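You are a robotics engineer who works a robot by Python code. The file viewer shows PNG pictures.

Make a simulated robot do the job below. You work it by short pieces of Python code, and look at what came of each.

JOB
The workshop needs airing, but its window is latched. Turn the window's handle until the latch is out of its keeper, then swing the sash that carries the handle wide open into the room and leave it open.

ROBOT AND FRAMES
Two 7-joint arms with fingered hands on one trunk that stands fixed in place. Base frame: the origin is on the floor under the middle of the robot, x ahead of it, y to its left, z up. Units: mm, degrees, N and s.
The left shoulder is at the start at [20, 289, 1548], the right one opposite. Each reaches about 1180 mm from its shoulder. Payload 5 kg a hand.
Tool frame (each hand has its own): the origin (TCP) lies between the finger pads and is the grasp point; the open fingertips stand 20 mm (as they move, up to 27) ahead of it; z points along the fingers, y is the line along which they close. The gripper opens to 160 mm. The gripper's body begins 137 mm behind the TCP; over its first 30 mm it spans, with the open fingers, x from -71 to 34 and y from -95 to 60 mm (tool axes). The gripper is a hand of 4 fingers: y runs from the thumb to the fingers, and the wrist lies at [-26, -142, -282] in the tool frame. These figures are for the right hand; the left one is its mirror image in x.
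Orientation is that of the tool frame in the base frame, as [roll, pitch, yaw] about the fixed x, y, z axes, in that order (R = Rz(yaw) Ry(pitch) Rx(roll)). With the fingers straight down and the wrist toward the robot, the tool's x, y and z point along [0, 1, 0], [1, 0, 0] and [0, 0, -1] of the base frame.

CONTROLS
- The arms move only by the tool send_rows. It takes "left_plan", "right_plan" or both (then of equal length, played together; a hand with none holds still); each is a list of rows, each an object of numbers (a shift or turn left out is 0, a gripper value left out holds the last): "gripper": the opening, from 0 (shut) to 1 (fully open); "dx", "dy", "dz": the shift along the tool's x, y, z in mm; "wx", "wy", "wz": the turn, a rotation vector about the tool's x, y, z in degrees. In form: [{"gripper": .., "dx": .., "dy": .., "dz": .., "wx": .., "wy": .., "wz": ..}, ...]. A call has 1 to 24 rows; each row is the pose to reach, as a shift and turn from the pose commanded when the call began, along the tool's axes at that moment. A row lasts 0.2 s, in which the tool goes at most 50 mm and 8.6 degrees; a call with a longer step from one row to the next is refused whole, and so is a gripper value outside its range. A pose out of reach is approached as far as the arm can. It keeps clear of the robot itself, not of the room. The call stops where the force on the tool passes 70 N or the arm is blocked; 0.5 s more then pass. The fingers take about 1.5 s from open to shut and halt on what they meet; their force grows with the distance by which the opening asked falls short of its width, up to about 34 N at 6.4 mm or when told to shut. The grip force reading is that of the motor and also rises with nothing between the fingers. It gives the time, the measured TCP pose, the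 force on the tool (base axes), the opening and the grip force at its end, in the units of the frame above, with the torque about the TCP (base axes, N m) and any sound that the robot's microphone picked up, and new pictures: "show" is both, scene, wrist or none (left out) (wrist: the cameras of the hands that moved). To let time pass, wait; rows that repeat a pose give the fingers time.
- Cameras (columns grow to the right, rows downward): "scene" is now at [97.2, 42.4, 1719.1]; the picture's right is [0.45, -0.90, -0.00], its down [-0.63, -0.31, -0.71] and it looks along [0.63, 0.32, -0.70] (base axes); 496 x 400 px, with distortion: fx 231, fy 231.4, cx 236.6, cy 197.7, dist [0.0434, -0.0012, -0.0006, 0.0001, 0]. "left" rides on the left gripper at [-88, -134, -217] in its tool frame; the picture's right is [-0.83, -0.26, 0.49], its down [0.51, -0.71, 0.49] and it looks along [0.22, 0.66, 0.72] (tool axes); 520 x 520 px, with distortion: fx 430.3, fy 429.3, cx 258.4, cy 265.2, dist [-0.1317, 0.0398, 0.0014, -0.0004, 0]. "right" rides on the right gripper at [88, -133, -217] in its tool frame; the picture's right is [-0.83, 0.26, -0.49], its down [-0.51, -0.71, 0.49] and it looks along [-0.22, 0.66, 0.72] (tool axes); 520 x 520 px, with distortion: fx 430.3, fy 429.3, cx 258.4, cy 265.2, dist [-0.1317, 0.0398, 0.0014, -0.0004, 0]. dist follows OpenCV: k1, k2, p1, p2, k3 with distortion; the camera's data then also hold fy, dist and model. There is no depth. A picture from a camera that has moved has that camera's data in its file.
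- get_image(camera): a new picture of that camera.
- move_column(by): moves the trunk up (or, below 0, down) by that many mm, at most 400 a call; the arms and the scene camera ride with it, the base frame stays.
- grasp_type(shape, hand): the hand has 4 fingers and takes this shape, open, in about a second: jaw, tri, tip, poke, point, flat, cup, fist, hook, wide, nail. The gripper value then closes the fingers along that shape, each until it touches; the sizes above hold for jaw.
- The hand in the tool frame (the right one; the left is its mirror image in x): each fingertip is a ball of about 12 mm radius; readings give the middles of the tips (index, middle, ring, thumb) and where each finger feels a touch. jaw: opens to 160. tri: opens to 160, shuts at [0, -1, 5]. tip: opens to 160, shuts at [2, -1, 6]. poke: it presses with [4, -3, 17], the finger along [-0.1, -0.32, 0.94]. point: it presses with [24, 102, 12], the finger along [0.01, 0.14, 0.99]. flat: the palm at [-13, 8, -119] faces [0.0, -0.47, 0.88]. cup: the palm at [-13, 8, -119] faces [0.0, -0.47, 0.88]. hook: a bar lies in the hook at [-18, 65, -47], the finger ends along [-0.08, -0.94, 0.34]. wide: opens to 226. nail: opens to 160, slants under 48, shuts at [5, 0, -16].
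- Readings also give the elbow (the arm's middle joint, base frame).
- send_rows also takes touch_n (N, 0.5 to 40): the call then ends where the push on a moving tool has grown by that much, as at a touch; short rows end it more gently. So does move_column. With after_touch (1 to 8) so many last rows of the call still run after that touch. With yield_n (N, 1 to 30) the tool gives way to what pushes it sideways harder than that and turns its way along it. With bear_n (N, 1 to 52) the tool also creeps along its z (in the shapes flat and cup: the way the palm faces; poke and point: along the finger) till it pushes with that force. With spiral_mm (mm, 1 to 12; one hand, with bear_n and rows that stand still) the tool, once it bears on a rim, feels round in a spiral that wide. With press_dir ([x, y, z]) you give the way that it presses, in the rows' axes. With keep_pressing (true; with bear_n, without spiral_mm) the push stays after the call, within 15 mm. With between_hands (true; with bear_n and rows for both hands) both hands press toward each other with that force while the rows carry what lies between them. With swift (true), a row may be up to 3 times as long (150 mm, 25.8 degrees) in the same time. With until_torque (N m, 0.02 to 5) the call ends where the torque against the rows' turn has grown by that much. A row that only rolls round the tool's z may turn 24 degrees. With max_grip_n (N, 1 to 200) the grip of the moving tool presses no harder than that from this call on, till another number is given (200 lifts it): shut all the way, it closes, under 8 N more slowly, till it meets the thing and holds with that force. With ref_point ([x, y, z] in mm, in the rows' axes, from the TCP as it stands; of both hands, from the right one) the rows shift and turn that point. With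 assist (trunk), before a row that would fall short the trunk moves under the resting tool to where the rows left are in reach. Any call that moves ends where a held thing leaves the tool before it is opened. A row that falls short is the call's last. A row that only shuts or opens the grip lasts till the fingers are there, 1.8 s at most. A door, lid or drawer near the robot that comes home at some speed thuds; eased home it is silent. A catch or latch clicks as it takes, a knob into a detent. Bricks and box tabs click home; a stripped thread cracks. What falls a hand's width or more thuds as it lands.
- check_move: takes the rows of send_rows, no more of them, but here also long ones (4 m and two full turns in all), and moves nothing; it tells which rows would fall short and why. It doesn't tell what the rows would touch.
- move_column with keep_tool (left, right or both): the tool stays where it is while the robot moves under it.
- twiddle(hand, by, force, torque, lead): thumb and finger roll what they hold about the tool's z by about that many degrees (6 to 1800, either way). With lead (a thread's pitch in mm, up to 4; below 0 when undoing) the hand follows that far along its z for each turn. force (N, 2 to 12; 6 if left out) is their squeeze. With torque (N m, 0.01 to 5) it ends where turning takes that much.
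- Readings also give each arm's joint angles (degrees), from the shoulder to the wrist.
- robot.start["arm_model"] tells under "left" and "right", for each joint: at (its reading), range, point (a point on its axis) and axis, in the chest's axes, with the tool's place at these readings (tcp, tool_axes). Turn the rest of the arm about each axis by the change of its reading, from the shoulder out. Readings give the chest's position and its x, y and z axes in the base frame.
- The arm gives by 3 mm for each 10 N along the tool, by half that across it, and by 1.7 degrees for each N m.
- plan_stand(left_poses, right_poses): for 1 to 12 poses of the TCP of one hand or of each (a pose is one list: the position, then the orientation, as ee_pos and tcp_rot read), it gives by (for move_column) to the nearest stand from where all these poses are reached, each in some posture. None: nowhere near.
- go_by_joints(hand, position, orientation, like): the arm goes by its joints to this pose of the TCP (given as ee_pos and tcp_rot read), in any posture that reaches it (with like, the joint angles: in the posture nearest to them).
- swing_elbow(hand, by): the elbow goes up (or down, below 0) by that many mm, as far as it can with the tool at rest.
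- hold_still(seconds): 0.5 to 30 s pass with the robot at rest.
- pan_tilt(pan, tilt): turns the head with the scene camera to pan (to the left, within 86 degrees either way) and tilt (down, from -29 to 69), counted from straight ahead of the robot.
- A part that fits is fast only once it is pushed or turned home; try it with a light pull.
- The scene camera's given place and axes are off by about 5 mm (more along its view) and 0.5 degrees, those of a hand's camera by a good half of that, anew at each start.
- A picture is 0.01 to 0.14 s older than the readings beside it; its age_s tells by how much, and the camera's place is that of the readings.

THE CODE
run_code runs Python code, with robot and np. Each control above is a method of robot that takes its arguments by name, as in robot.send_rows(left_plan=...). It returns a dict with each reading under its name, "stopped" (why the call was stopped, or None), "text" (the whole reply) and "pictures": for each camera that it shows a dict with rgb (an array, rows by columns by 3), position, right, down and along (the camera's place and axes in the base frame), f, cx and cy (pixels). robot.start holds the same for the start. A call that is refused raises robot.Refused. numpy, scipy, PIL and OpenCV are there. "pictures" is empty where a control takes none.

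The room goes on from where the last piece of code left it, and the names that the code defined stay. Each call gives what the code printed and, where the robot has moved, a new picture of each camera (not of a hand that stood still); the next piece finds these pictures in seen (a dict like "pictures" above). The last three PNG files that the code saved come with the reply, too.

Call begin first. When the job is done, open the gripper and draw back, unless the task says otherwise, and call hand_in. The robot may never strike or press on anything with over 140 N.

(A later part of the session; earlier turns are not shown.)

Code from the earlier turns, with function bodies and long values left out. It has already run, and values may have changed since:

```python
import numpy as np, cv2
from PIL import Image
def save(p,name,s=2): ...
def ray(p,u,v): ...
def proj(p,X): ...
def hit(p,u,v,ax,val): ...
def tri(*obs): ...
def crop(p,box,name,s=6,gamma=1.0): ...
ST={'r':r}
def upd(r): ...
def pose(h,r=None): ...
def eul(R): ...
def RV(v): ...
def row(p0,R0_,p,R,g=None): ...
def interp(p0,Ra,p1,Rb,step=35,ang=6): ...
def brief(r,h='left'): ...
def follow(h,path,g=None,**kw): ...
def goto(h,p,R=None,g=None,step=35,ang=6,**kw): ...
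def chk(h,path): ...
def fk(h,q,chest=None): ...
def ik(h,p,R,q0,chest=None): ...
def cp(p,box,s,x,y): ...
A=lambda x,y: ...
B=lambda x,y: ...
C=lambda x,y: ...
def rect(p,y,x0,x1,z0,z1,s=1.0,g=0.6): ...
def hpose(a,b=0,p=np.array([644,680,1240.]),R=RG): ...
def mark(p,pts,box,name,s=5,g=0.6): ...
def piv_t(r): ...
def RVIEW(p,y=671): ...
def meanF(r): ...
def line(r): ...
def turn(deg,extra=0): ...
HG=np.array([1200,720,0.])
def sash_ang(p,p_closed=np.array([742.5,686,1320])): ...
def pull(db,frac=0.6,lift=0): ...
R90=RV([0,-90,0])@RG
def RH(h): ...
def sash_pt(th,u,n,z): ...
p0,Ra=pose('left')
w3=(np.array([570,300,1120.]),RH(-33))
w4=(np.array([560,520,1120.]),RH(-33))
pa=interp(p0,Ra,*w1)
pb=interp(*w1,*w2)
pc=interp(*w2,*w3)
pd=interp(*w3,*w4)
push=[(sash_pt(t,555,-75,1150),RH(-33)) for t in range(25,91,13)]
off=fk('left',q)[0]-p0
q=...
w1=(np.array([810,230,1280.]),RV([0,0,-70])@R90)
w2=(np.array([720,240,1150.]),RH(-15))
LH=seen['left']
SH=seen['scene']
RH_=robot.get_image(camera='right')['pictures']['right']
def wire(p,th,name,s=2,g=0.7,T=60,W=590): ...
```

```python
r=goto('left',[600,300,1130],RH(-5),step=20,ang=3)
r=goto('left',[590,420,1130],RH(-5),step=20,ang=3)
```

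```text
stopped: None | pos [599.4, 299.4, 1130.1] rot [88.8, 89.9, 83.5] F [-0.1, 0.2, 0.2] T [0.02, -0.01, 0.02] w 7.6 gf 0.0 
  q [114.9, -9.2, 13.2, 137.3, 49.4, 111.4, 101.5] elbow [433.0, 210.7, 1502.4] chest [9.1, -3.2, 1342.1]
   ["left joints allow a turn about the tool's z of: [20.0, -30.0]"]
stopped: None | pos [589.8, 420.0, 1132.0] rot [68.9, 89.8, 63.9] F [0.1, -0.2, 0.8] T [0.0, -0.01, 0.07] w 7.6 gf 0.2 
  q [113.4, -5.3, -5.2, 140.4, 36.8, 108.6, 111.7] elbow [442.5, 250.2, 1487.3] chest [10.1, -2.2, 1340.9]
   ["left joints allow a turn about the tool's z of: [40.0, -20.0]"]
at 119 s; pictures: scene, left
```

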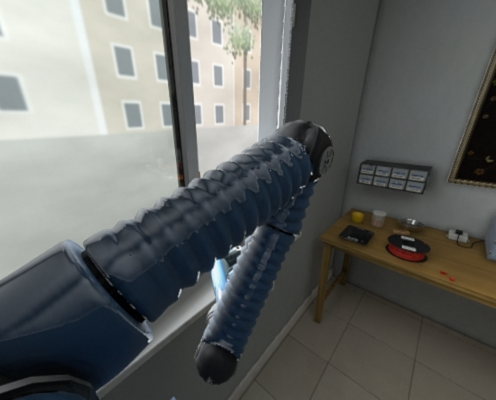

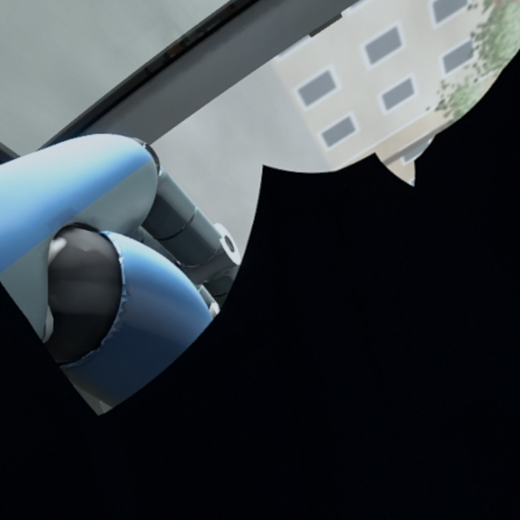

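```python
def camgap(q,chest=None):
    p,R,pts=fk('left',q,chest); c=p+R@np.array([-88,-134,-217.]); a,b=pts[3],pts[5]
    t=np.clip((c-a)@(b-a)/((b-a)@(b-a)),0,1); return np.linalg.norm(c-a-t*(b-a))
q0=np.array(ST['r']['left_joint angles']); print('now',camgap(q0))
off=fk('left',q0)[0]-pose('left')[0]
for pitch,h,cz in [(0,-5,1341),(20,-5,1341),(30,-5,1341),(30,-20,1341),(30,-20,1500),(30,-5,1500),(15,-20,1500)]:
    q=q0.copy(); print('pitch',pitch,'head',h,'cz',cz)
    R=RV([0,pitch,0])@RH(h)
    for p in [[590,420,1130],[590,540,1130],[690,530,1130],sash_pt(45,555,-75,1130),sash_pt(60,555,-75,1130)]:
        q,e=ik('left',np.array(p)+off,R,q,[10,-2,cz]); pts=fk('left',q,[10,-2,cz])[2]
        print('  ',np.array(p),q,round(e,1),'elbow',pts[3],'gap',round(camgap(q)))
```

```text
now 25.576010750366876
pitch 0 head -5 cz 1341
   [ 590  420 1130] [113.6  -5.3  -5.1 140.5  36.5 108.  111.5] 0.0 elbow [ 441.8  243.8 1489.8] gap 27
   [ 590  540 1130] [111.4   2.1 -22.1 136.9  21.1 105.3 117.2] 0.0 elbow [ 447.1  311.3 1476.2] gap 39
   [ 690  530 1130] [114.8  -0.9 -19.3 125.7  23.2  91.4 110.3] 0.0 elbow [ 439.4  286.3 1501.3] gap 63
   [ 754.5  380.6 1130. ] [117.9 -10.7  -3.7 119.6  39.3  86.1  97.8] 0.0 elbow [ 424.6  201.3 1518.1] gap 75
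   [ 857.5  276.9 1130. ] [116.1 -15.3   3.  101.4  48.4  77.8  82.6] 0.0 elbow [ 422.   162.4 1500.8] gap 99
pitch 20 head -5 cz 1341
   [ 590  420 1130] [126.8 -21.  -10.3 142.   36.6  72.5 105.6] 35.5 elbow [ 376.4  127.1 1566.2] gap 96
   [ 590  540 1130] [113.2 -21.  -40.5 142.   10.1  75.7 129.7] 10.5 elbow [ 421.2  142.7 1486. ] gap 101
   [ 690  530 1130] [119.4 -21.  -35.1 131.2  12.8  61.2 121.5] 0.0 elbow [ 403.6  140.2 1526.1] gap 115
   [ 754.5  380.6 1130. ] [130.7 -21.   -9.8 124.6  38.4  54.7  92.6] 0.0 elbow [ 360.3  126.8 1589.9] gap 121
   [ 857.5  276.9 1130. ] [128.3 -21.   -0.6 105.7  57.3  50.1  69.3] 0.0 elbow [ 368.8  121.7 1574.2] gap 129
pitch 30 head -5 cz 1341
   [ 590  420 1130] [139.  -21.  -10.2 142.   32.8  51.6  93.9] 36.4 elbow [ 320.7  126.8 1636.9] gap 123
   [ 590  540 1130] [126.3 -17.8 -37.8 142.   -0.2  61.1 118.1] 11.3 elbow [ 384.3  165.3 1576.5] gap 115
   [ 690  530 1130] [126.5 -21.  -35.1 130.7   4.1  48.  117.4] 0.0 elbow [ 378.   140.  1572.1] gap 126
   [ 754.5  380.6 1130. ] [136.5 -21.  -10.1 123.7  39.3  40.4  83.2] 0.0 elbow [ 333.3  126.8 1623.4] gap 131
   [ 857.5  276.9 1130. ] [132.7 -21.   -1.1 104.3  66.4  38.2  54.3] 0.0 elbow [ 350.   121.9 1600.5] gap 132
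pitch 30 head -20 cz 1341
   [ 590  420 1130] [129.  -21.  -36.2 142.  -16.8  65.2 126.3] 41.9 elbow [ 367.4  140.4 1588.2] gap 113
   [ 590  540 1130] [125.4  -7.7 -47.1 140.2 -24.8  74.6 122.3] 0.0 elbow [ 397.5  246.6 1582.3] gap 99
   [ 690  530 1130] [125.3 -12.  -42.6 128.6 -21.3  60.8 127.4] 0.0 elbow [ 395.6  211.7 1577.3] gap 118
   [ 754.5  380.6 1130. ] [133.6 -21.  -22.6 126.3  -1.   44.8 116.2] 0.0 elbow [ 347.7  133.6 1610.3] gap 128
   [ 857.5  276.9 1130. ] [133.3 -21.  -10.5 109.8  22.5  30.7  94.1] 0.0 elbow [ 348.5  127.1 1605.7] gap 132
pitch 30 head -20 cz 1500
   [ 590  420 1130] [111.1  -6.  -19.5 137.9   4.8  82.6 106.3] 0.0 elbow [ 447.5  246.7 1631.9] gap 81
   [ 590  540 1130] [108.6   4.1 -33.  130.9 -10.8  82.6 110.3] 0.0 elbow [ 450.6  332.6 1616.3] gap 81
   [ 690  530 1130] [111.    0.  -30.1 120.3  -7.6  67.8 111.6] 0.0 elbow [ 447.9  299.8 1634.4] gap 105
   [ 754.5  380.6 1130. ] [114.  -15.3 -19.  118.1  10.6  56.6 107.8] 0.0 elbow [ 429.8  174.8 1648.1] gap 118
   [ 857.5  276.9 1130. ] [114.  -21.  -12.9 102.2  25.9  41.2  95.8] 0.0 elbow [ 417.3  129.  1641.5] gap 130
pitch 30 head -5 cz 1500
   [ 590  420 1130] [113.6  -6.4  -5.7 136.8  31.2  79.3  93.7] 0.0 elbow [ 441.1  235.7 1648.4] gap 90
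   [ 590  540 1130] [112.1   3.5 -20.2 133.3  13.8  78.2  97.2] 0.0 elbow [ 444.8  321.  1639.9] gap 90
   [ 690  530 1130] [114.4   0.4 -17.8 121.7  18.7  64.1  92.2] 0.0 elbow [ 440.6  295.4 1656.6] gap 112
   [ 754.5  380.6 1130. ] [116.2 -12.6  -5.8 115.2  40.5  56.9  81.6] 0.0 elbow [ 427.2  188.  1663.8] gap 122
   [ 857.5  276.9 1130. ] [113.8 -17.5  -0.4  96.3  58.9  49.3  62.1] 0.0 elbow [ 423.9  147.5 1641.8] gap 131
pitch 15 head -20 cz 1500
   [ 590  420 1130] [ 98.4  -5.2 -18.  132.3  13.8 102.6 112.4] 0.0 elbow [ 466.   253.  1534.7] gap 42
   [ 590  540 1130] [ 95.4   3.4 -31.  125.7   1.9 101.6 118.3] 0.0 elbow [ 465.8  327.  1514.4] gap 50
   [ 690  530 1130] [ 99.5  -0.2 -29.3 116.3   3.6  86.9 116.6] 0.0 elbow [ 465.7  297.7 1546.4] gap 76
   [ 754.5  380.6 1130. ] [104.5 -12.3 -16.9 114.7  18.2  77.3 107.9] 0.0 elbow [ 453.   196.6 1579.5] gap 90
   [ 857.5  276.9 1130. ] [105.6 -18.5 -11.1  99.7  29.1  62.8  97.1] 0.0 elbow [ 439.4  146.9 1583. ] gap 112
at 119 s; pictures: none, as the robot has not moved
```

```python
r=upd(robot.move_column(by=160)); brief(r)
def RP(h,pitch=30): return RV([0,pitch,0])@RH(h)
r=goto('left',[590,420,1140],RP(-10),step=18,ang=3.5); print('gap',camgap(np.array(r['left_joint angles'])))
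r=goto('left',[590,535,1140],RP(-15),step=15,ang=3); print('gap',camgap(np.array(r['left_joint angles'])))
```

```text
stopped: None | pos [591.6, 420.3, 1291.7] rot [46.3, 89.8, 41.4] F [0.2, 0.8, -0.3] T [0.0, 0.02, -0.01] w 7.6 gf 0.1 
  q [113.6, -5.7, -5.4, 140.7, 37.1, 108.2, 112.0] elbow [440.0, 250.6, 1646.2] chest [11.8, -3.0, 1499.7]
stopped: None | pos [587.0, 421.4, 1141.5] rot [-170.0, 60.1, 179.7] F [0.3, -0.3, 0.9] T [-0.02, -0.02, -0.02] w 7.6 gf 0.1 
  q [113.8, -6.1, -10.5, 138.8, 21.7, 80.8, 98.3] elbow [443.0, 247.4, 1653.9] chest [10.3, -2.3, 1502.6]
   ["left joints allow a turn about the tool's z of: [70.0, -360.0]"]
gap 85.18529641991745
stopped: None | pos [590.7, 534.6, 1139.0] rot [-164.8, 59.6, -179.8] F [0.1, 0.1, -0.6] T [-0.01, 0.01, 0.06] w 7.6 gf 0.0 
  q [112.4, 5.4, -27.3, 133.3, -3.1, 80.2, 102.9] elbow [442.9, 345.8, 1646.0] chest [10.5, -1.8, 1502.3]
   ["left joints allow a turn about the tool's z of: [50.0, -270.0]"]
gap 85.15597294069579
at 126 s; pictures: scene, right, left
```

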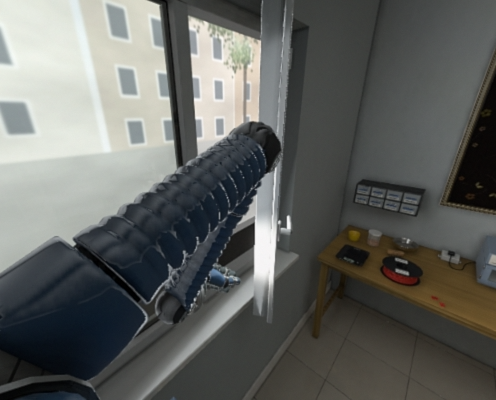

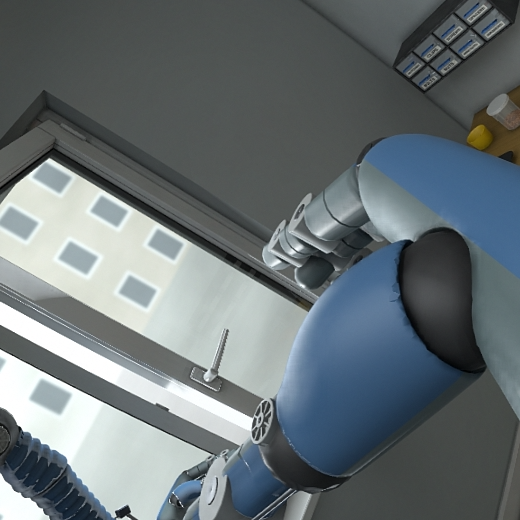

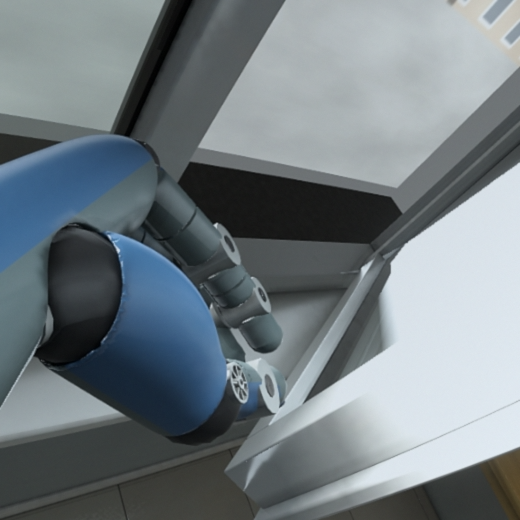

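```python
LI=seen['left']; SI=seen['scene']
wire(LI,29,'a.png',g=1.0); crop(SI,(220,240,320,340),'b.png',8,1.0)
print(tri((LI,225,470),(SI,253,314),(SH,254,282)))
for u,v in [(225,470),(258,508),(253,519)]: print(hit(LI,u,v,2,925))
```

```text
(array([662.2, 492.6, 952.9]), [6.305269149111701, 5.4289923982223955, 2.9559074923570297])
[671.9 496.1 925. ]
[693.4 449.4 925. ]
[683.2 441.9 925. ]
at 126 s; pictures: a.png, b.png
```

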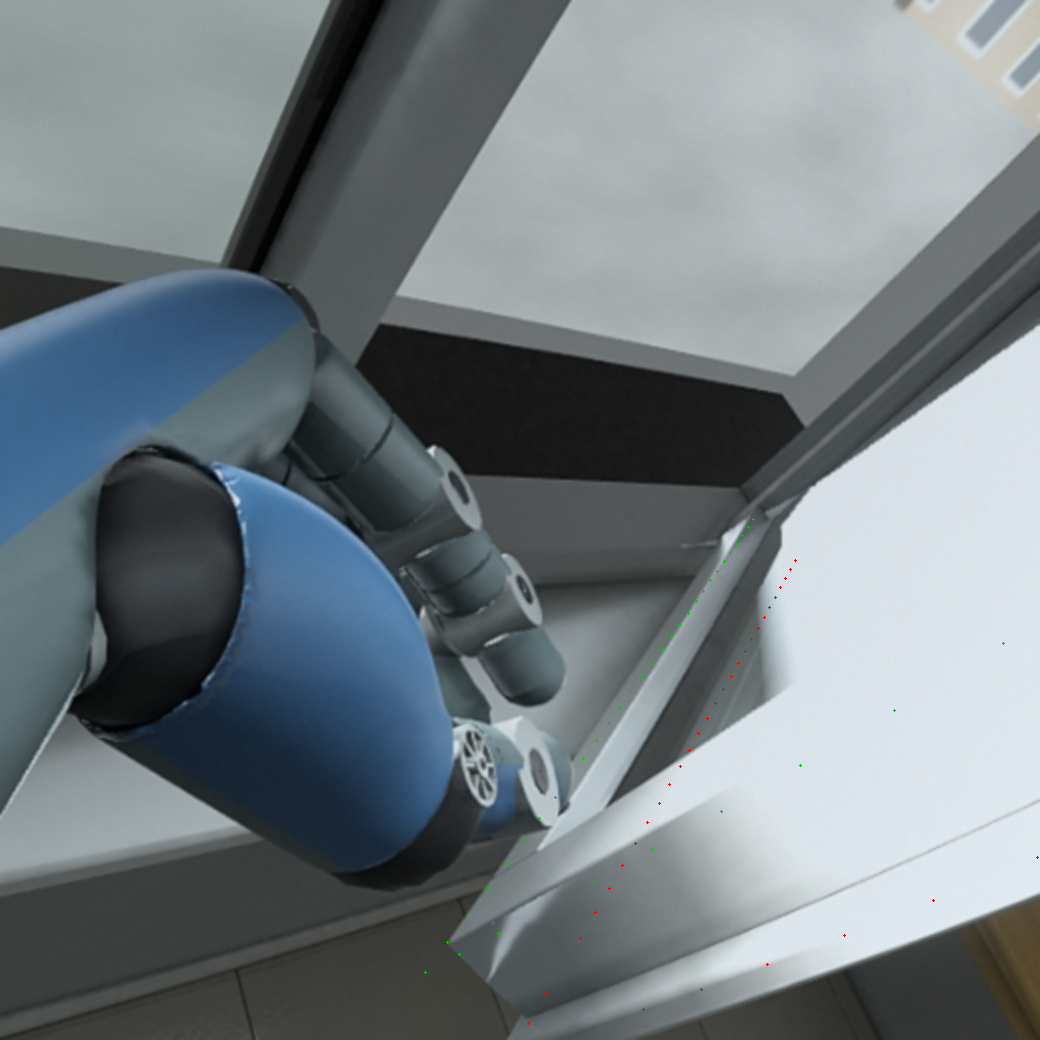

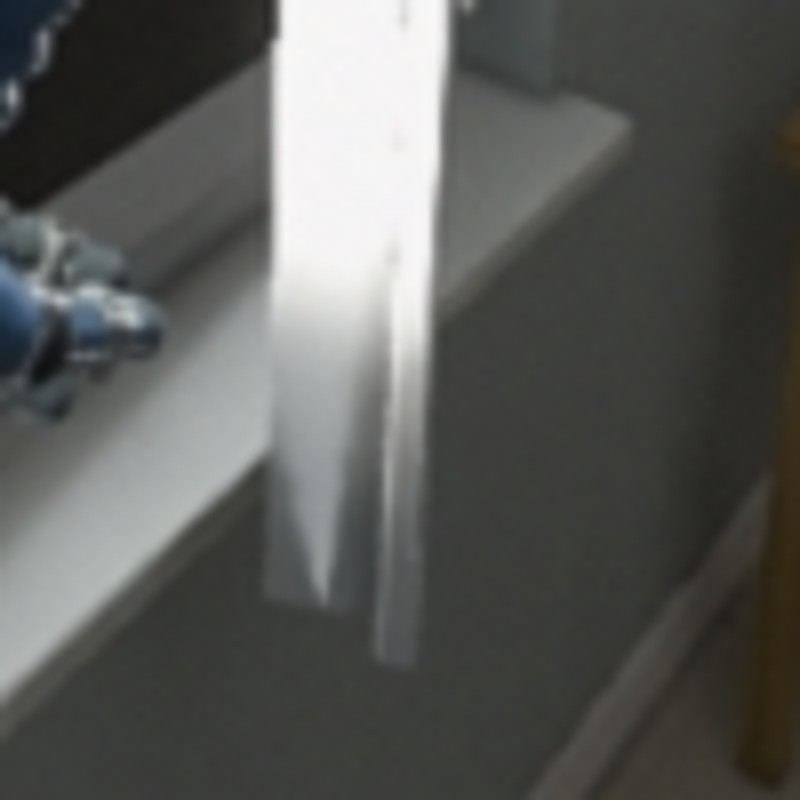

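```python
r=goto('left',sash_pt(29,545,-112,1140),RP(-22),step=8,ang=2,touch_n=6)
def sc(p,th):
    t=np.radians(th); d=p-HG; return -d[0]*np.cos(t)-d[1]*np.sin(t), d[0]*np.sin(t)-d[1]*np.cos(t)
path=[(sash_pt(t,546,-82,1140),RP(-22-(t-26)*0.3)) for t in np.arange(26.5,38.1,0.5)]
r=follow('left',path,touch_n=15)
```

```text
stopped: None | pos [669.2, 553.8, 1139.9] rot [-158.5, 60.2, 179.9] F [-0.4, 0.8, 0.2] T [0.0, 0.02, -0.01] w 7.6 gf 0.0 
  q [114.3, 8.2, -29.9, 121.5, -14.2, 70.4, 106.5] elbow [435.8, 370.7, 1655.7] chest [11.0, -0.9, 1500.0]
   ["left joints allow a turn about the tool's z of: [330.0, -220.0]"]
stopped: None | pos [718.1, 446.2, 1141.0] rot [-154.5, 60.0, -179.9] F [0.5, -0.7, 0.0] T [0.02, 0.02, 0.01] w 6.9 gf 0.0 
  q [115.7, -0.2, -22.1, 120.9, -7.4, 65.2, 105.9] elbow [437.0, 301.6, 1669.2] chest [11.2, -1.0, 1502.5]
   ["left joints allow a turn about the tool's z of: [80.0, -220.0]"]
at 136 s; pictures: scene, left
```

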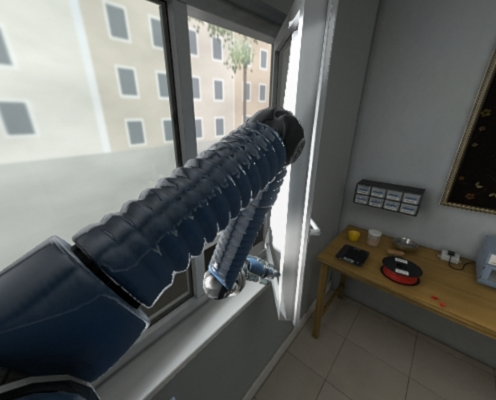

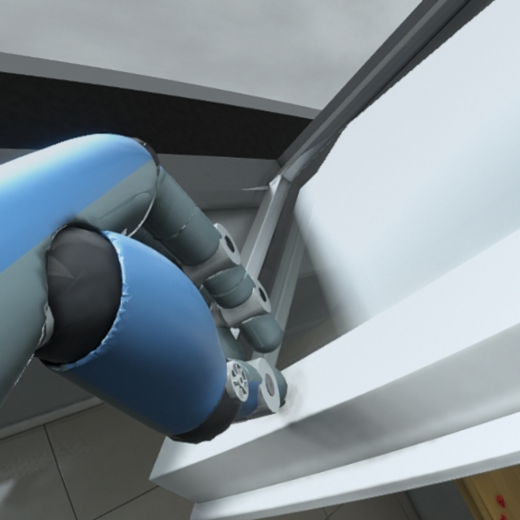

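```python
def pp(t):
    z=np.interp(t,[38,75],[1140,1300]); pitch=np.interp(t,[38,50,85],[30,30,12]); h=np.interp(t,[38,60,90],[-25.6,-27,-28])
    return sash_pt(t,546,-82,z),RP(h,pitch)
r=follow('left',[pp(t) for t in np.arange(38.5,50.1,0.5)],touch_n=15)
if not r['stopped']: r=follow('left',[pp(t) for t in np.arange(50.5,62.1,0.5)],touch_n=15)
chk('left',[pp(t) for t in range(66,95,4)])
```

```text
stopped: None | pos [787.6, 354.5, 1192.1] rot [-153.8, 60.1, 179.6] F [0.0, 0.1, 0.7] T [0.01, 0.04, 0.03] w 7.0 gf 0.1 
  q [123.1, -9.4, -16.1, 117.8, 0.2, 52.6, 105.4] elbow [406.5, 226.7, 1716.2] chest [11.8, -2.5, 1500.1]
   ["left joints allow a turn about the tool's z of: [100.0, -220.0]"]
stopped: None | pos [870.3, 278.9, 1243.0] rot [-152.5, 66.1, -179.3] F [-0.8, 1.7, -1.0] T [-0.02, 0.04, -0.02] w 7.1 gf 0.0 
  q [125.1, -10.7, -7.7, 108.3, 11.8, 47.5, 95.6] elbow [401.5, 212.0, 1727.1] chest [12.1, -2.5, 1502.4]
   ['left_touch: [[-8.5, 17.2, 20.0], -, -, -]', "left joints allow a turn about the tool's z of: [140.0, -220.0]"]
every row is in reach
left fingertips at the last pose, as now bent (base frame): [[1171.0, 179.0, 1307.0], [1165.0, 177.0, 1278.0], [1154.0, 181.0, 1251.0], [1151.0, 149.0, 1301.0]]
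at 148 s; pictures: scene, left
```

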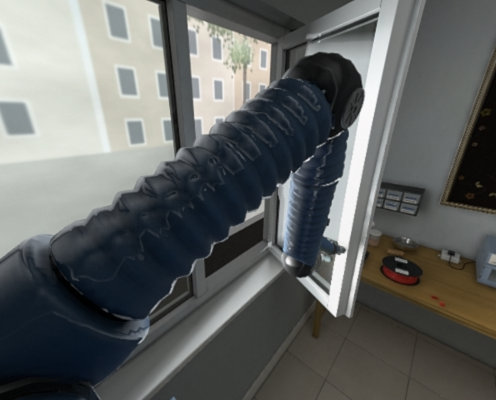

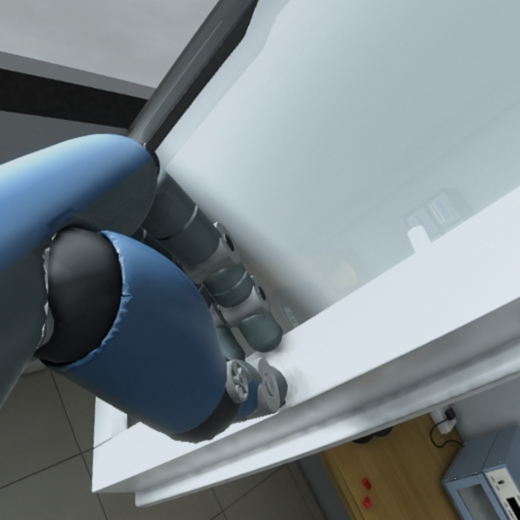

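```python
def pp(t):
    z=np.interp(t,[38,75],[1140,1300]); pitch=np.interp(t,[38,50,85],[30,30,12]); h=np.interp(t,[38,60,90],[-25.6,-27,-24])
    return sash_pt(t,np.interp(t,[62,75],[546,556]),-82,z),RP(h,pitch)
r=follow('left',[pp(t) for t in np.arange(62.5,74.1,0.5)],touch_n=8)
if not r['stopped']: r=follow('left',[pp(t) for t in np.arange(74.5,86.1,0.5)],touch_n=8)
```

```text
stopped: None | pos [968.0, 205.9, 1295.4] rot [-154.8, 72.1, 179.1] F [-1.0, -0.2, 0.5] T [0.0, -0.01, 0.06] w 6.8 gf 0.1 
  q [122.8, -10.7, -0.4, 92.4, 25.8, 43.0, 79.3] elbow [409.8, 204.6, 1710.3] chest [12.9, -4.9, 1501.6]
   ['left_touch: [[-17.0, 17.0, 20.1], -, -, -]', "left joints allow a turn about the tool's z of: [280.0, -220.0]"]
stopped: stopped in row 7 (left hand): the force on the tool changed by as much as was asked; the commanded pose now lies on the row's line, as far along as the tool got | pos [985.7, 200.3, 1300.2] rot [-153.5, 73.7, -178.3] F [-3.2, 0.9, -0.4] T [0.04, 0.0, 0.08] w 7.3 gf 0.0 
  q [121.1, -11.4, -0.4, 88.7, 29.0, 43.0, 77.6] elbow [415.4, 198.3, 1699.5] chest [13.0, -4.6, 1502.2]
   ['left_touch: [[-16.5, 16.8, 19.7], -, -, -]', "left joints allow a turn about the tool's z of: [280.0, -210.0]", "stopped in row 7 (left hand): the force on the tool changed by as much as was asked; the commanded pose now lies on the row's line, as far along as the tool got"]
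at 156 s; pictures: scene, left
```

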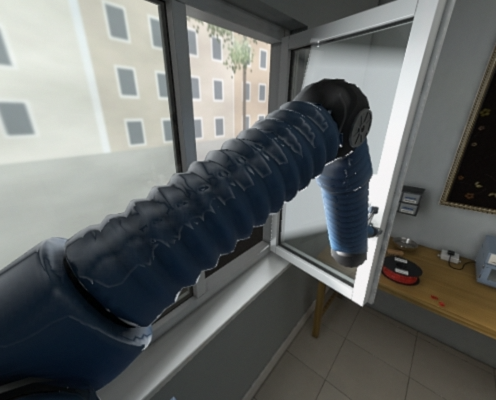

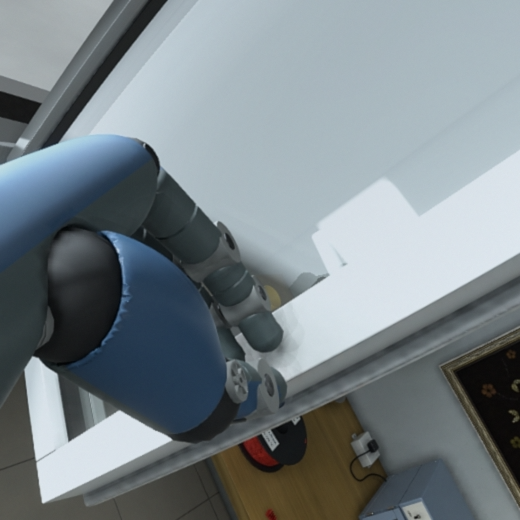

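```python
def th_of(p,n=-82):
    d=p[:2]-HG[:2]; rr=np.linalg.norm(d); return np.degrees(np.arctan2(-d[1],-d[0])+np.arcsin(-n/rr))
print(th_of(pose('left')[0]))
for i in range(5):
    p,R=pose('left'); t=np.radians(th_of(p)); d=R.T@np.array([np.sin(t),-np.cos(t),0])*2.0
    r=upd(robot.send_rows(left_plan=[dict(dx=float(d[0]),dy=float(d[1]),dz=float(d[2]))]*4))
    print(round(th_of(pose('left')[0]),2),pose('left')[0],meanF(r),r.get('left_touch'),r['left_fingertips'][0])
    if np.linalg.norm(meanF(r))>13: break
RJ=robot.get_image(camera='right')['pictures']['right']; save(RJ,'a.png')
```

```text
75.97861512236301
75.96 [ 985.7  201.1 1300.1] [-8.4  2.3  0.9] [[-17.4, 15.8, 20.0], None, None, None] [-10.8, 14.7, 5.6]
75.99 [ 986.3  202.3 1300.8] [-11.9   2.8   1.8] [[-17.2, 15.3, 21.1], None, None, None] [-9.8, 14.0, 5.8]
76.03 [ 986.7  202.3 1300.5] [-18.4   4.2   2.5] [[-17.0, 15.0, 20.6], None, None, None] [-9.8, 14.0, 5.8]
at 159 s; pictures: scene, a.png
```

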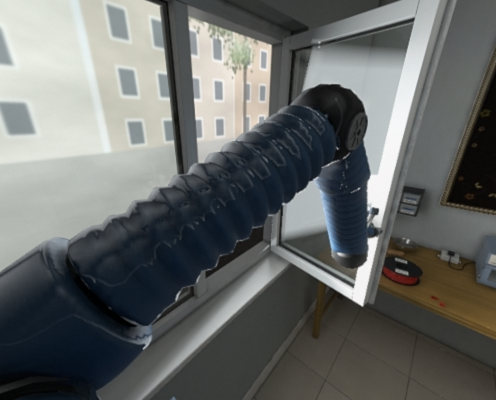

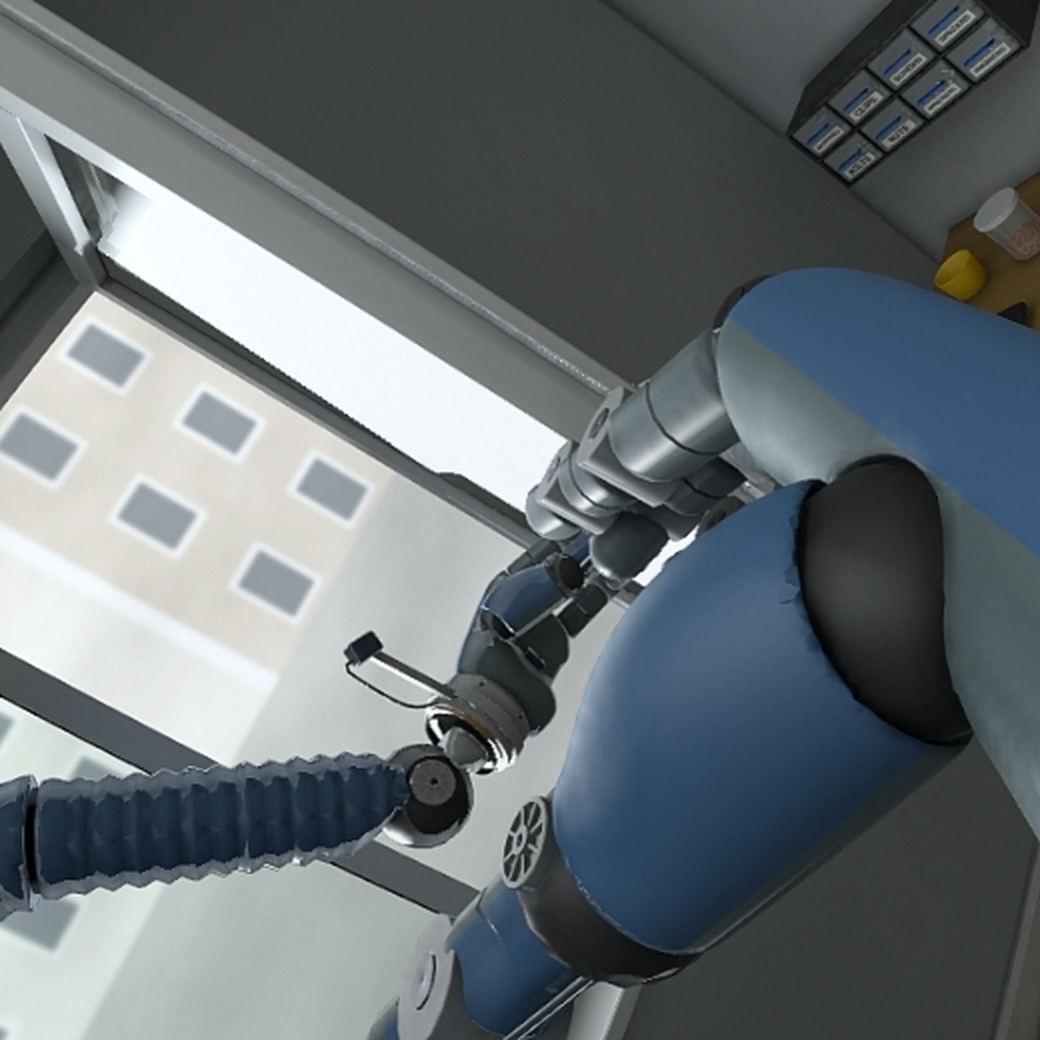

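```python
p,R=pose('left'); t=np.radians(76); d=R.T@np.array([np.sin(t),-np.cos(t),0])
r=upd(robot.send_rows(left_plan=[dict(dx=float(-d[0]*s),dy=float(-d[1]*s),dz=float(-d[2]*s)) for s in [2,4,6,8,10,13,17,22,30,40,50]])); brief(r)
r=goto('left',[740,260,1130],RP(-20,40),step=20,ang=3)
r=upd(robot.pan_tilt(pan=25,tilt=15)); SK=r['pictures']['scene']
r=upd(robot.hold_still(seconds=5))
SL=robot.get_image(camera='scene')['pictures']['scene']
print('diff',np.abs(cv2.GaussianBlur(SK['rgb'].astype(float),(5,5),0)-cv2.GaussianBlur(SL['rgb'].astype(float),(5,5),0)).mean())
wire(SL,76,'a.png',g=0.8)
```

```text
stopped: None | pos [944.2, 211.3, 1300.0] rot [-154.2, 74.0, -179.4] F [0.4, -0.4, 0.0] T [-0.03, 0.03, 0.0] w 5.6 gf 0.1 
  q [124.0, -9.4, 1.7, 96.9, 25.9, 48.7, 79.0] elbow [405.2, 215.9, 1722.0] chest [12.8, -2.8, 1501.6]
   ["left joints allow a turn about the tool's z of: [270.0, -340.0]"]
stopped: None | pos [739.2, 261.4, 1131.5] rot [-160.1, 50.1, 180.0] F [0.5, -0.2, 0.2] T [0.01, -0.03, 0.0] w 5.8 gf 0.1 
  q [124.6, -10.3, 2.0, 119.7, 30.3, 46.6, 78.4] elbow [398.7, 208.5, 1722.4] chest [11.0, -3.0, 1500.8]
   ["left joints allow a turn about the tool's z of: [310.0, -310.0]"]
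diff 0.4936487341439852
at 172 s; pictures: scene, left, a.png
```

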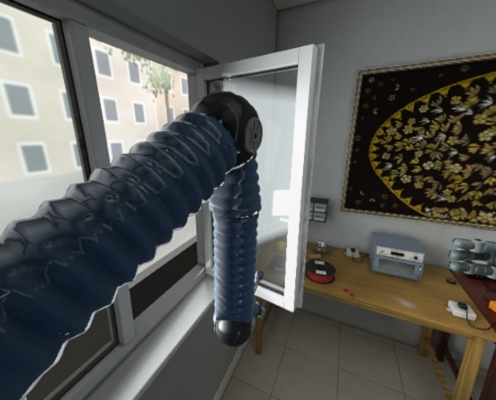

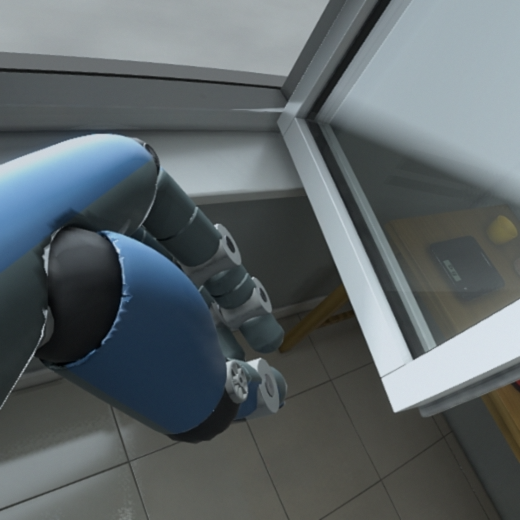

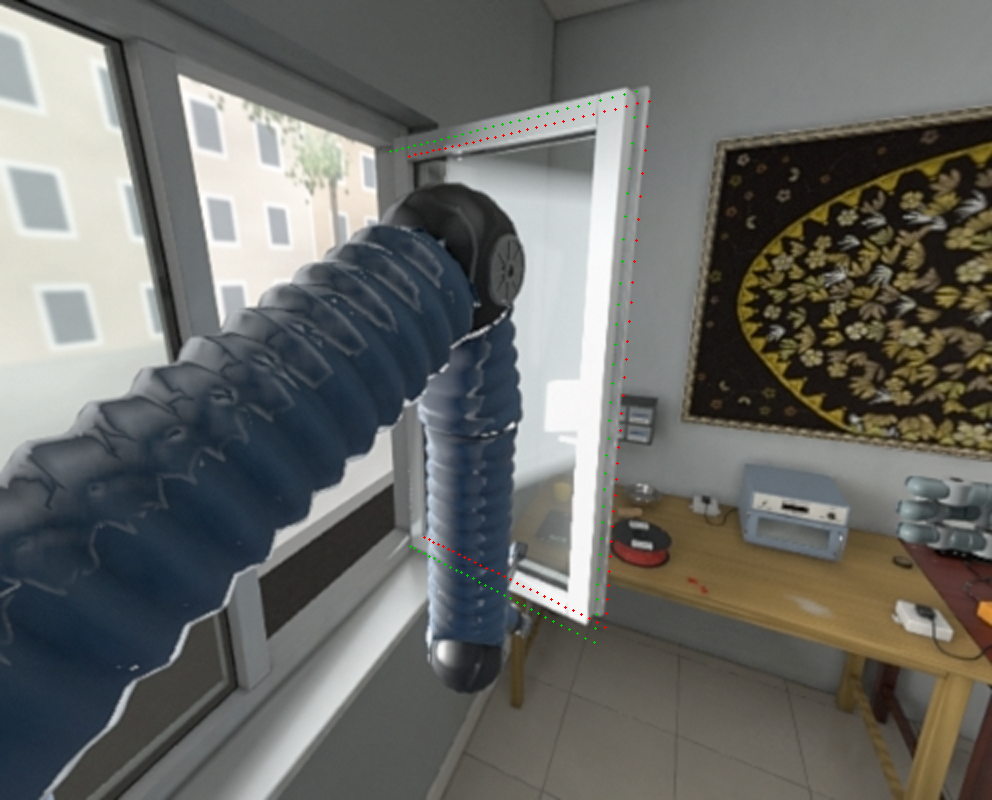

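```python
LK=seen['left']; a=hit(LK,279,128,2,952); b=hit(LK,394,412,2,952); print(a,b,np.degrees(np.arctan2(a[1]-b[1],a[0]-b[0])))
r=goto('left',[620,250,1000],RP(-20,50),step=20,ang=3,g=1.0)
r=upd(robot.hold_still(seconds=10)); brief(r)
SM=robot.get_image(camera='scene')['pictures']['scene']; wire(SM,76,'a.png',g=0.8)
```

```text
[1074.5  664.3  952. ] [990.5 181.1 952. ] 80.13239149079244
stopped: None | pos [620.1, 247.7, 998.7] rot [-159.7, 40.2, -179.9] F [-0.7, 0.4, 0.2] T [-0.03, -0.02, 0.01] w 152.7 gf 0.0 
  q [111.9, -8.1, 5.7, 123.7, 30.7, 54.8, 77.6] elbow [442.0, 223.6, 1636.9] chest [10.8, -3.1, 1501.2]
   ["left joints allow a turn about the tool's z of: [300.0, -310.0]"]
stopped: None | pos [620.3, 247.8, 998.8] rot [-159.8, 40.2, -179.9] F [0.7, -0.2, -0.3] T [-0.01, 0.02, 0.0] w 152.7 gf 0.0 
  q [111.9, -8.1, 5.7, 123.7, 30.7, 54.7, 77.6] elbow [442.0, 223.6, 1636.9] chest [10.8, -3.1, 1501.2]
   ['left_mean force: [-0.06, 0.01, 0.09]', 'right_mean force: [0.04, 0.01, -0.01]']
at 185 s; pictures: scene, left, a.png
```

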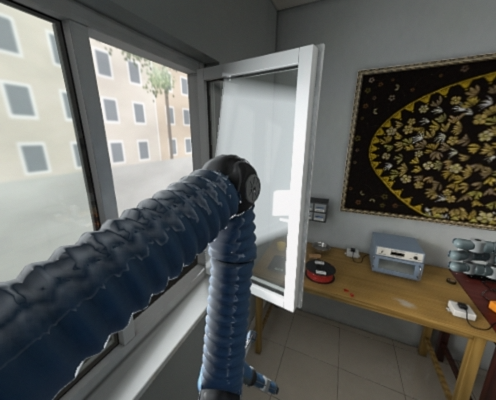

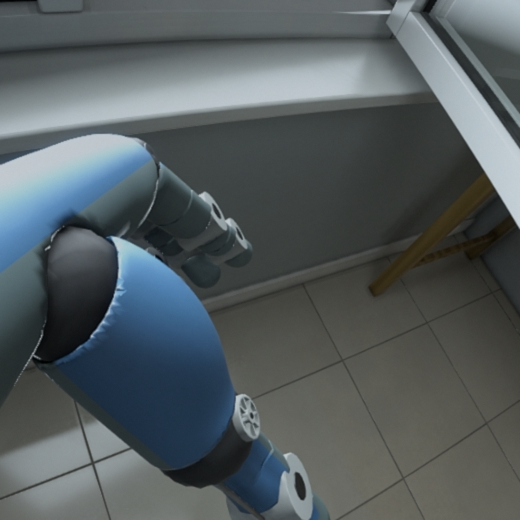

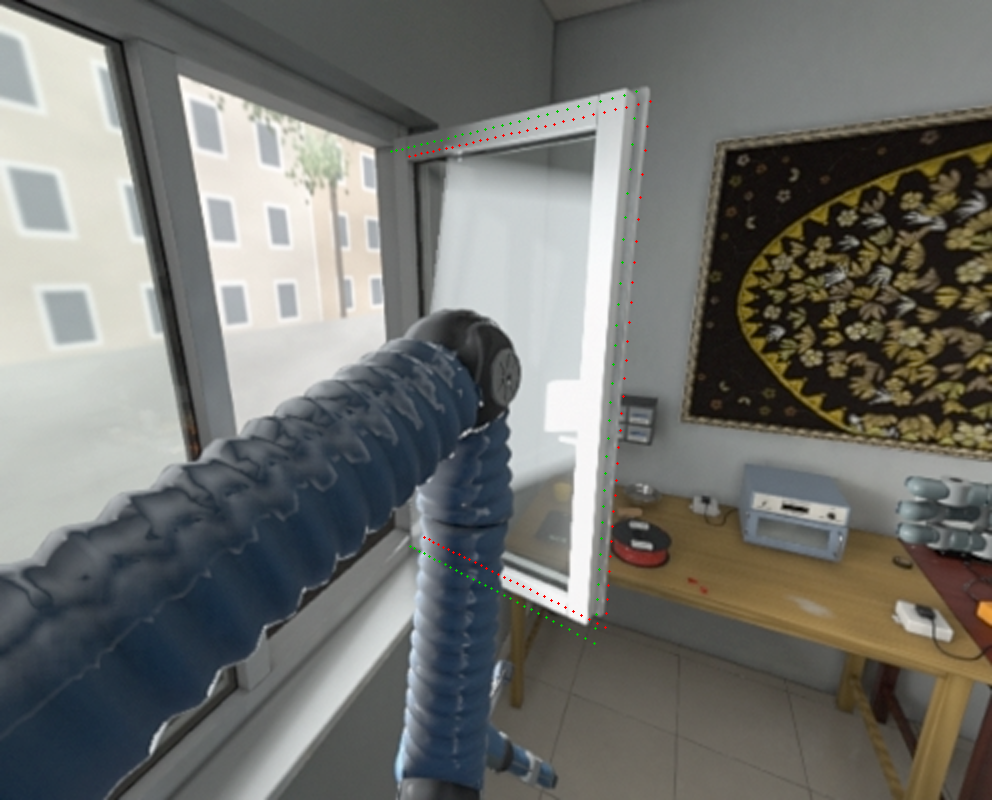

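Request:
hand_in()

```text
Handed in.
```

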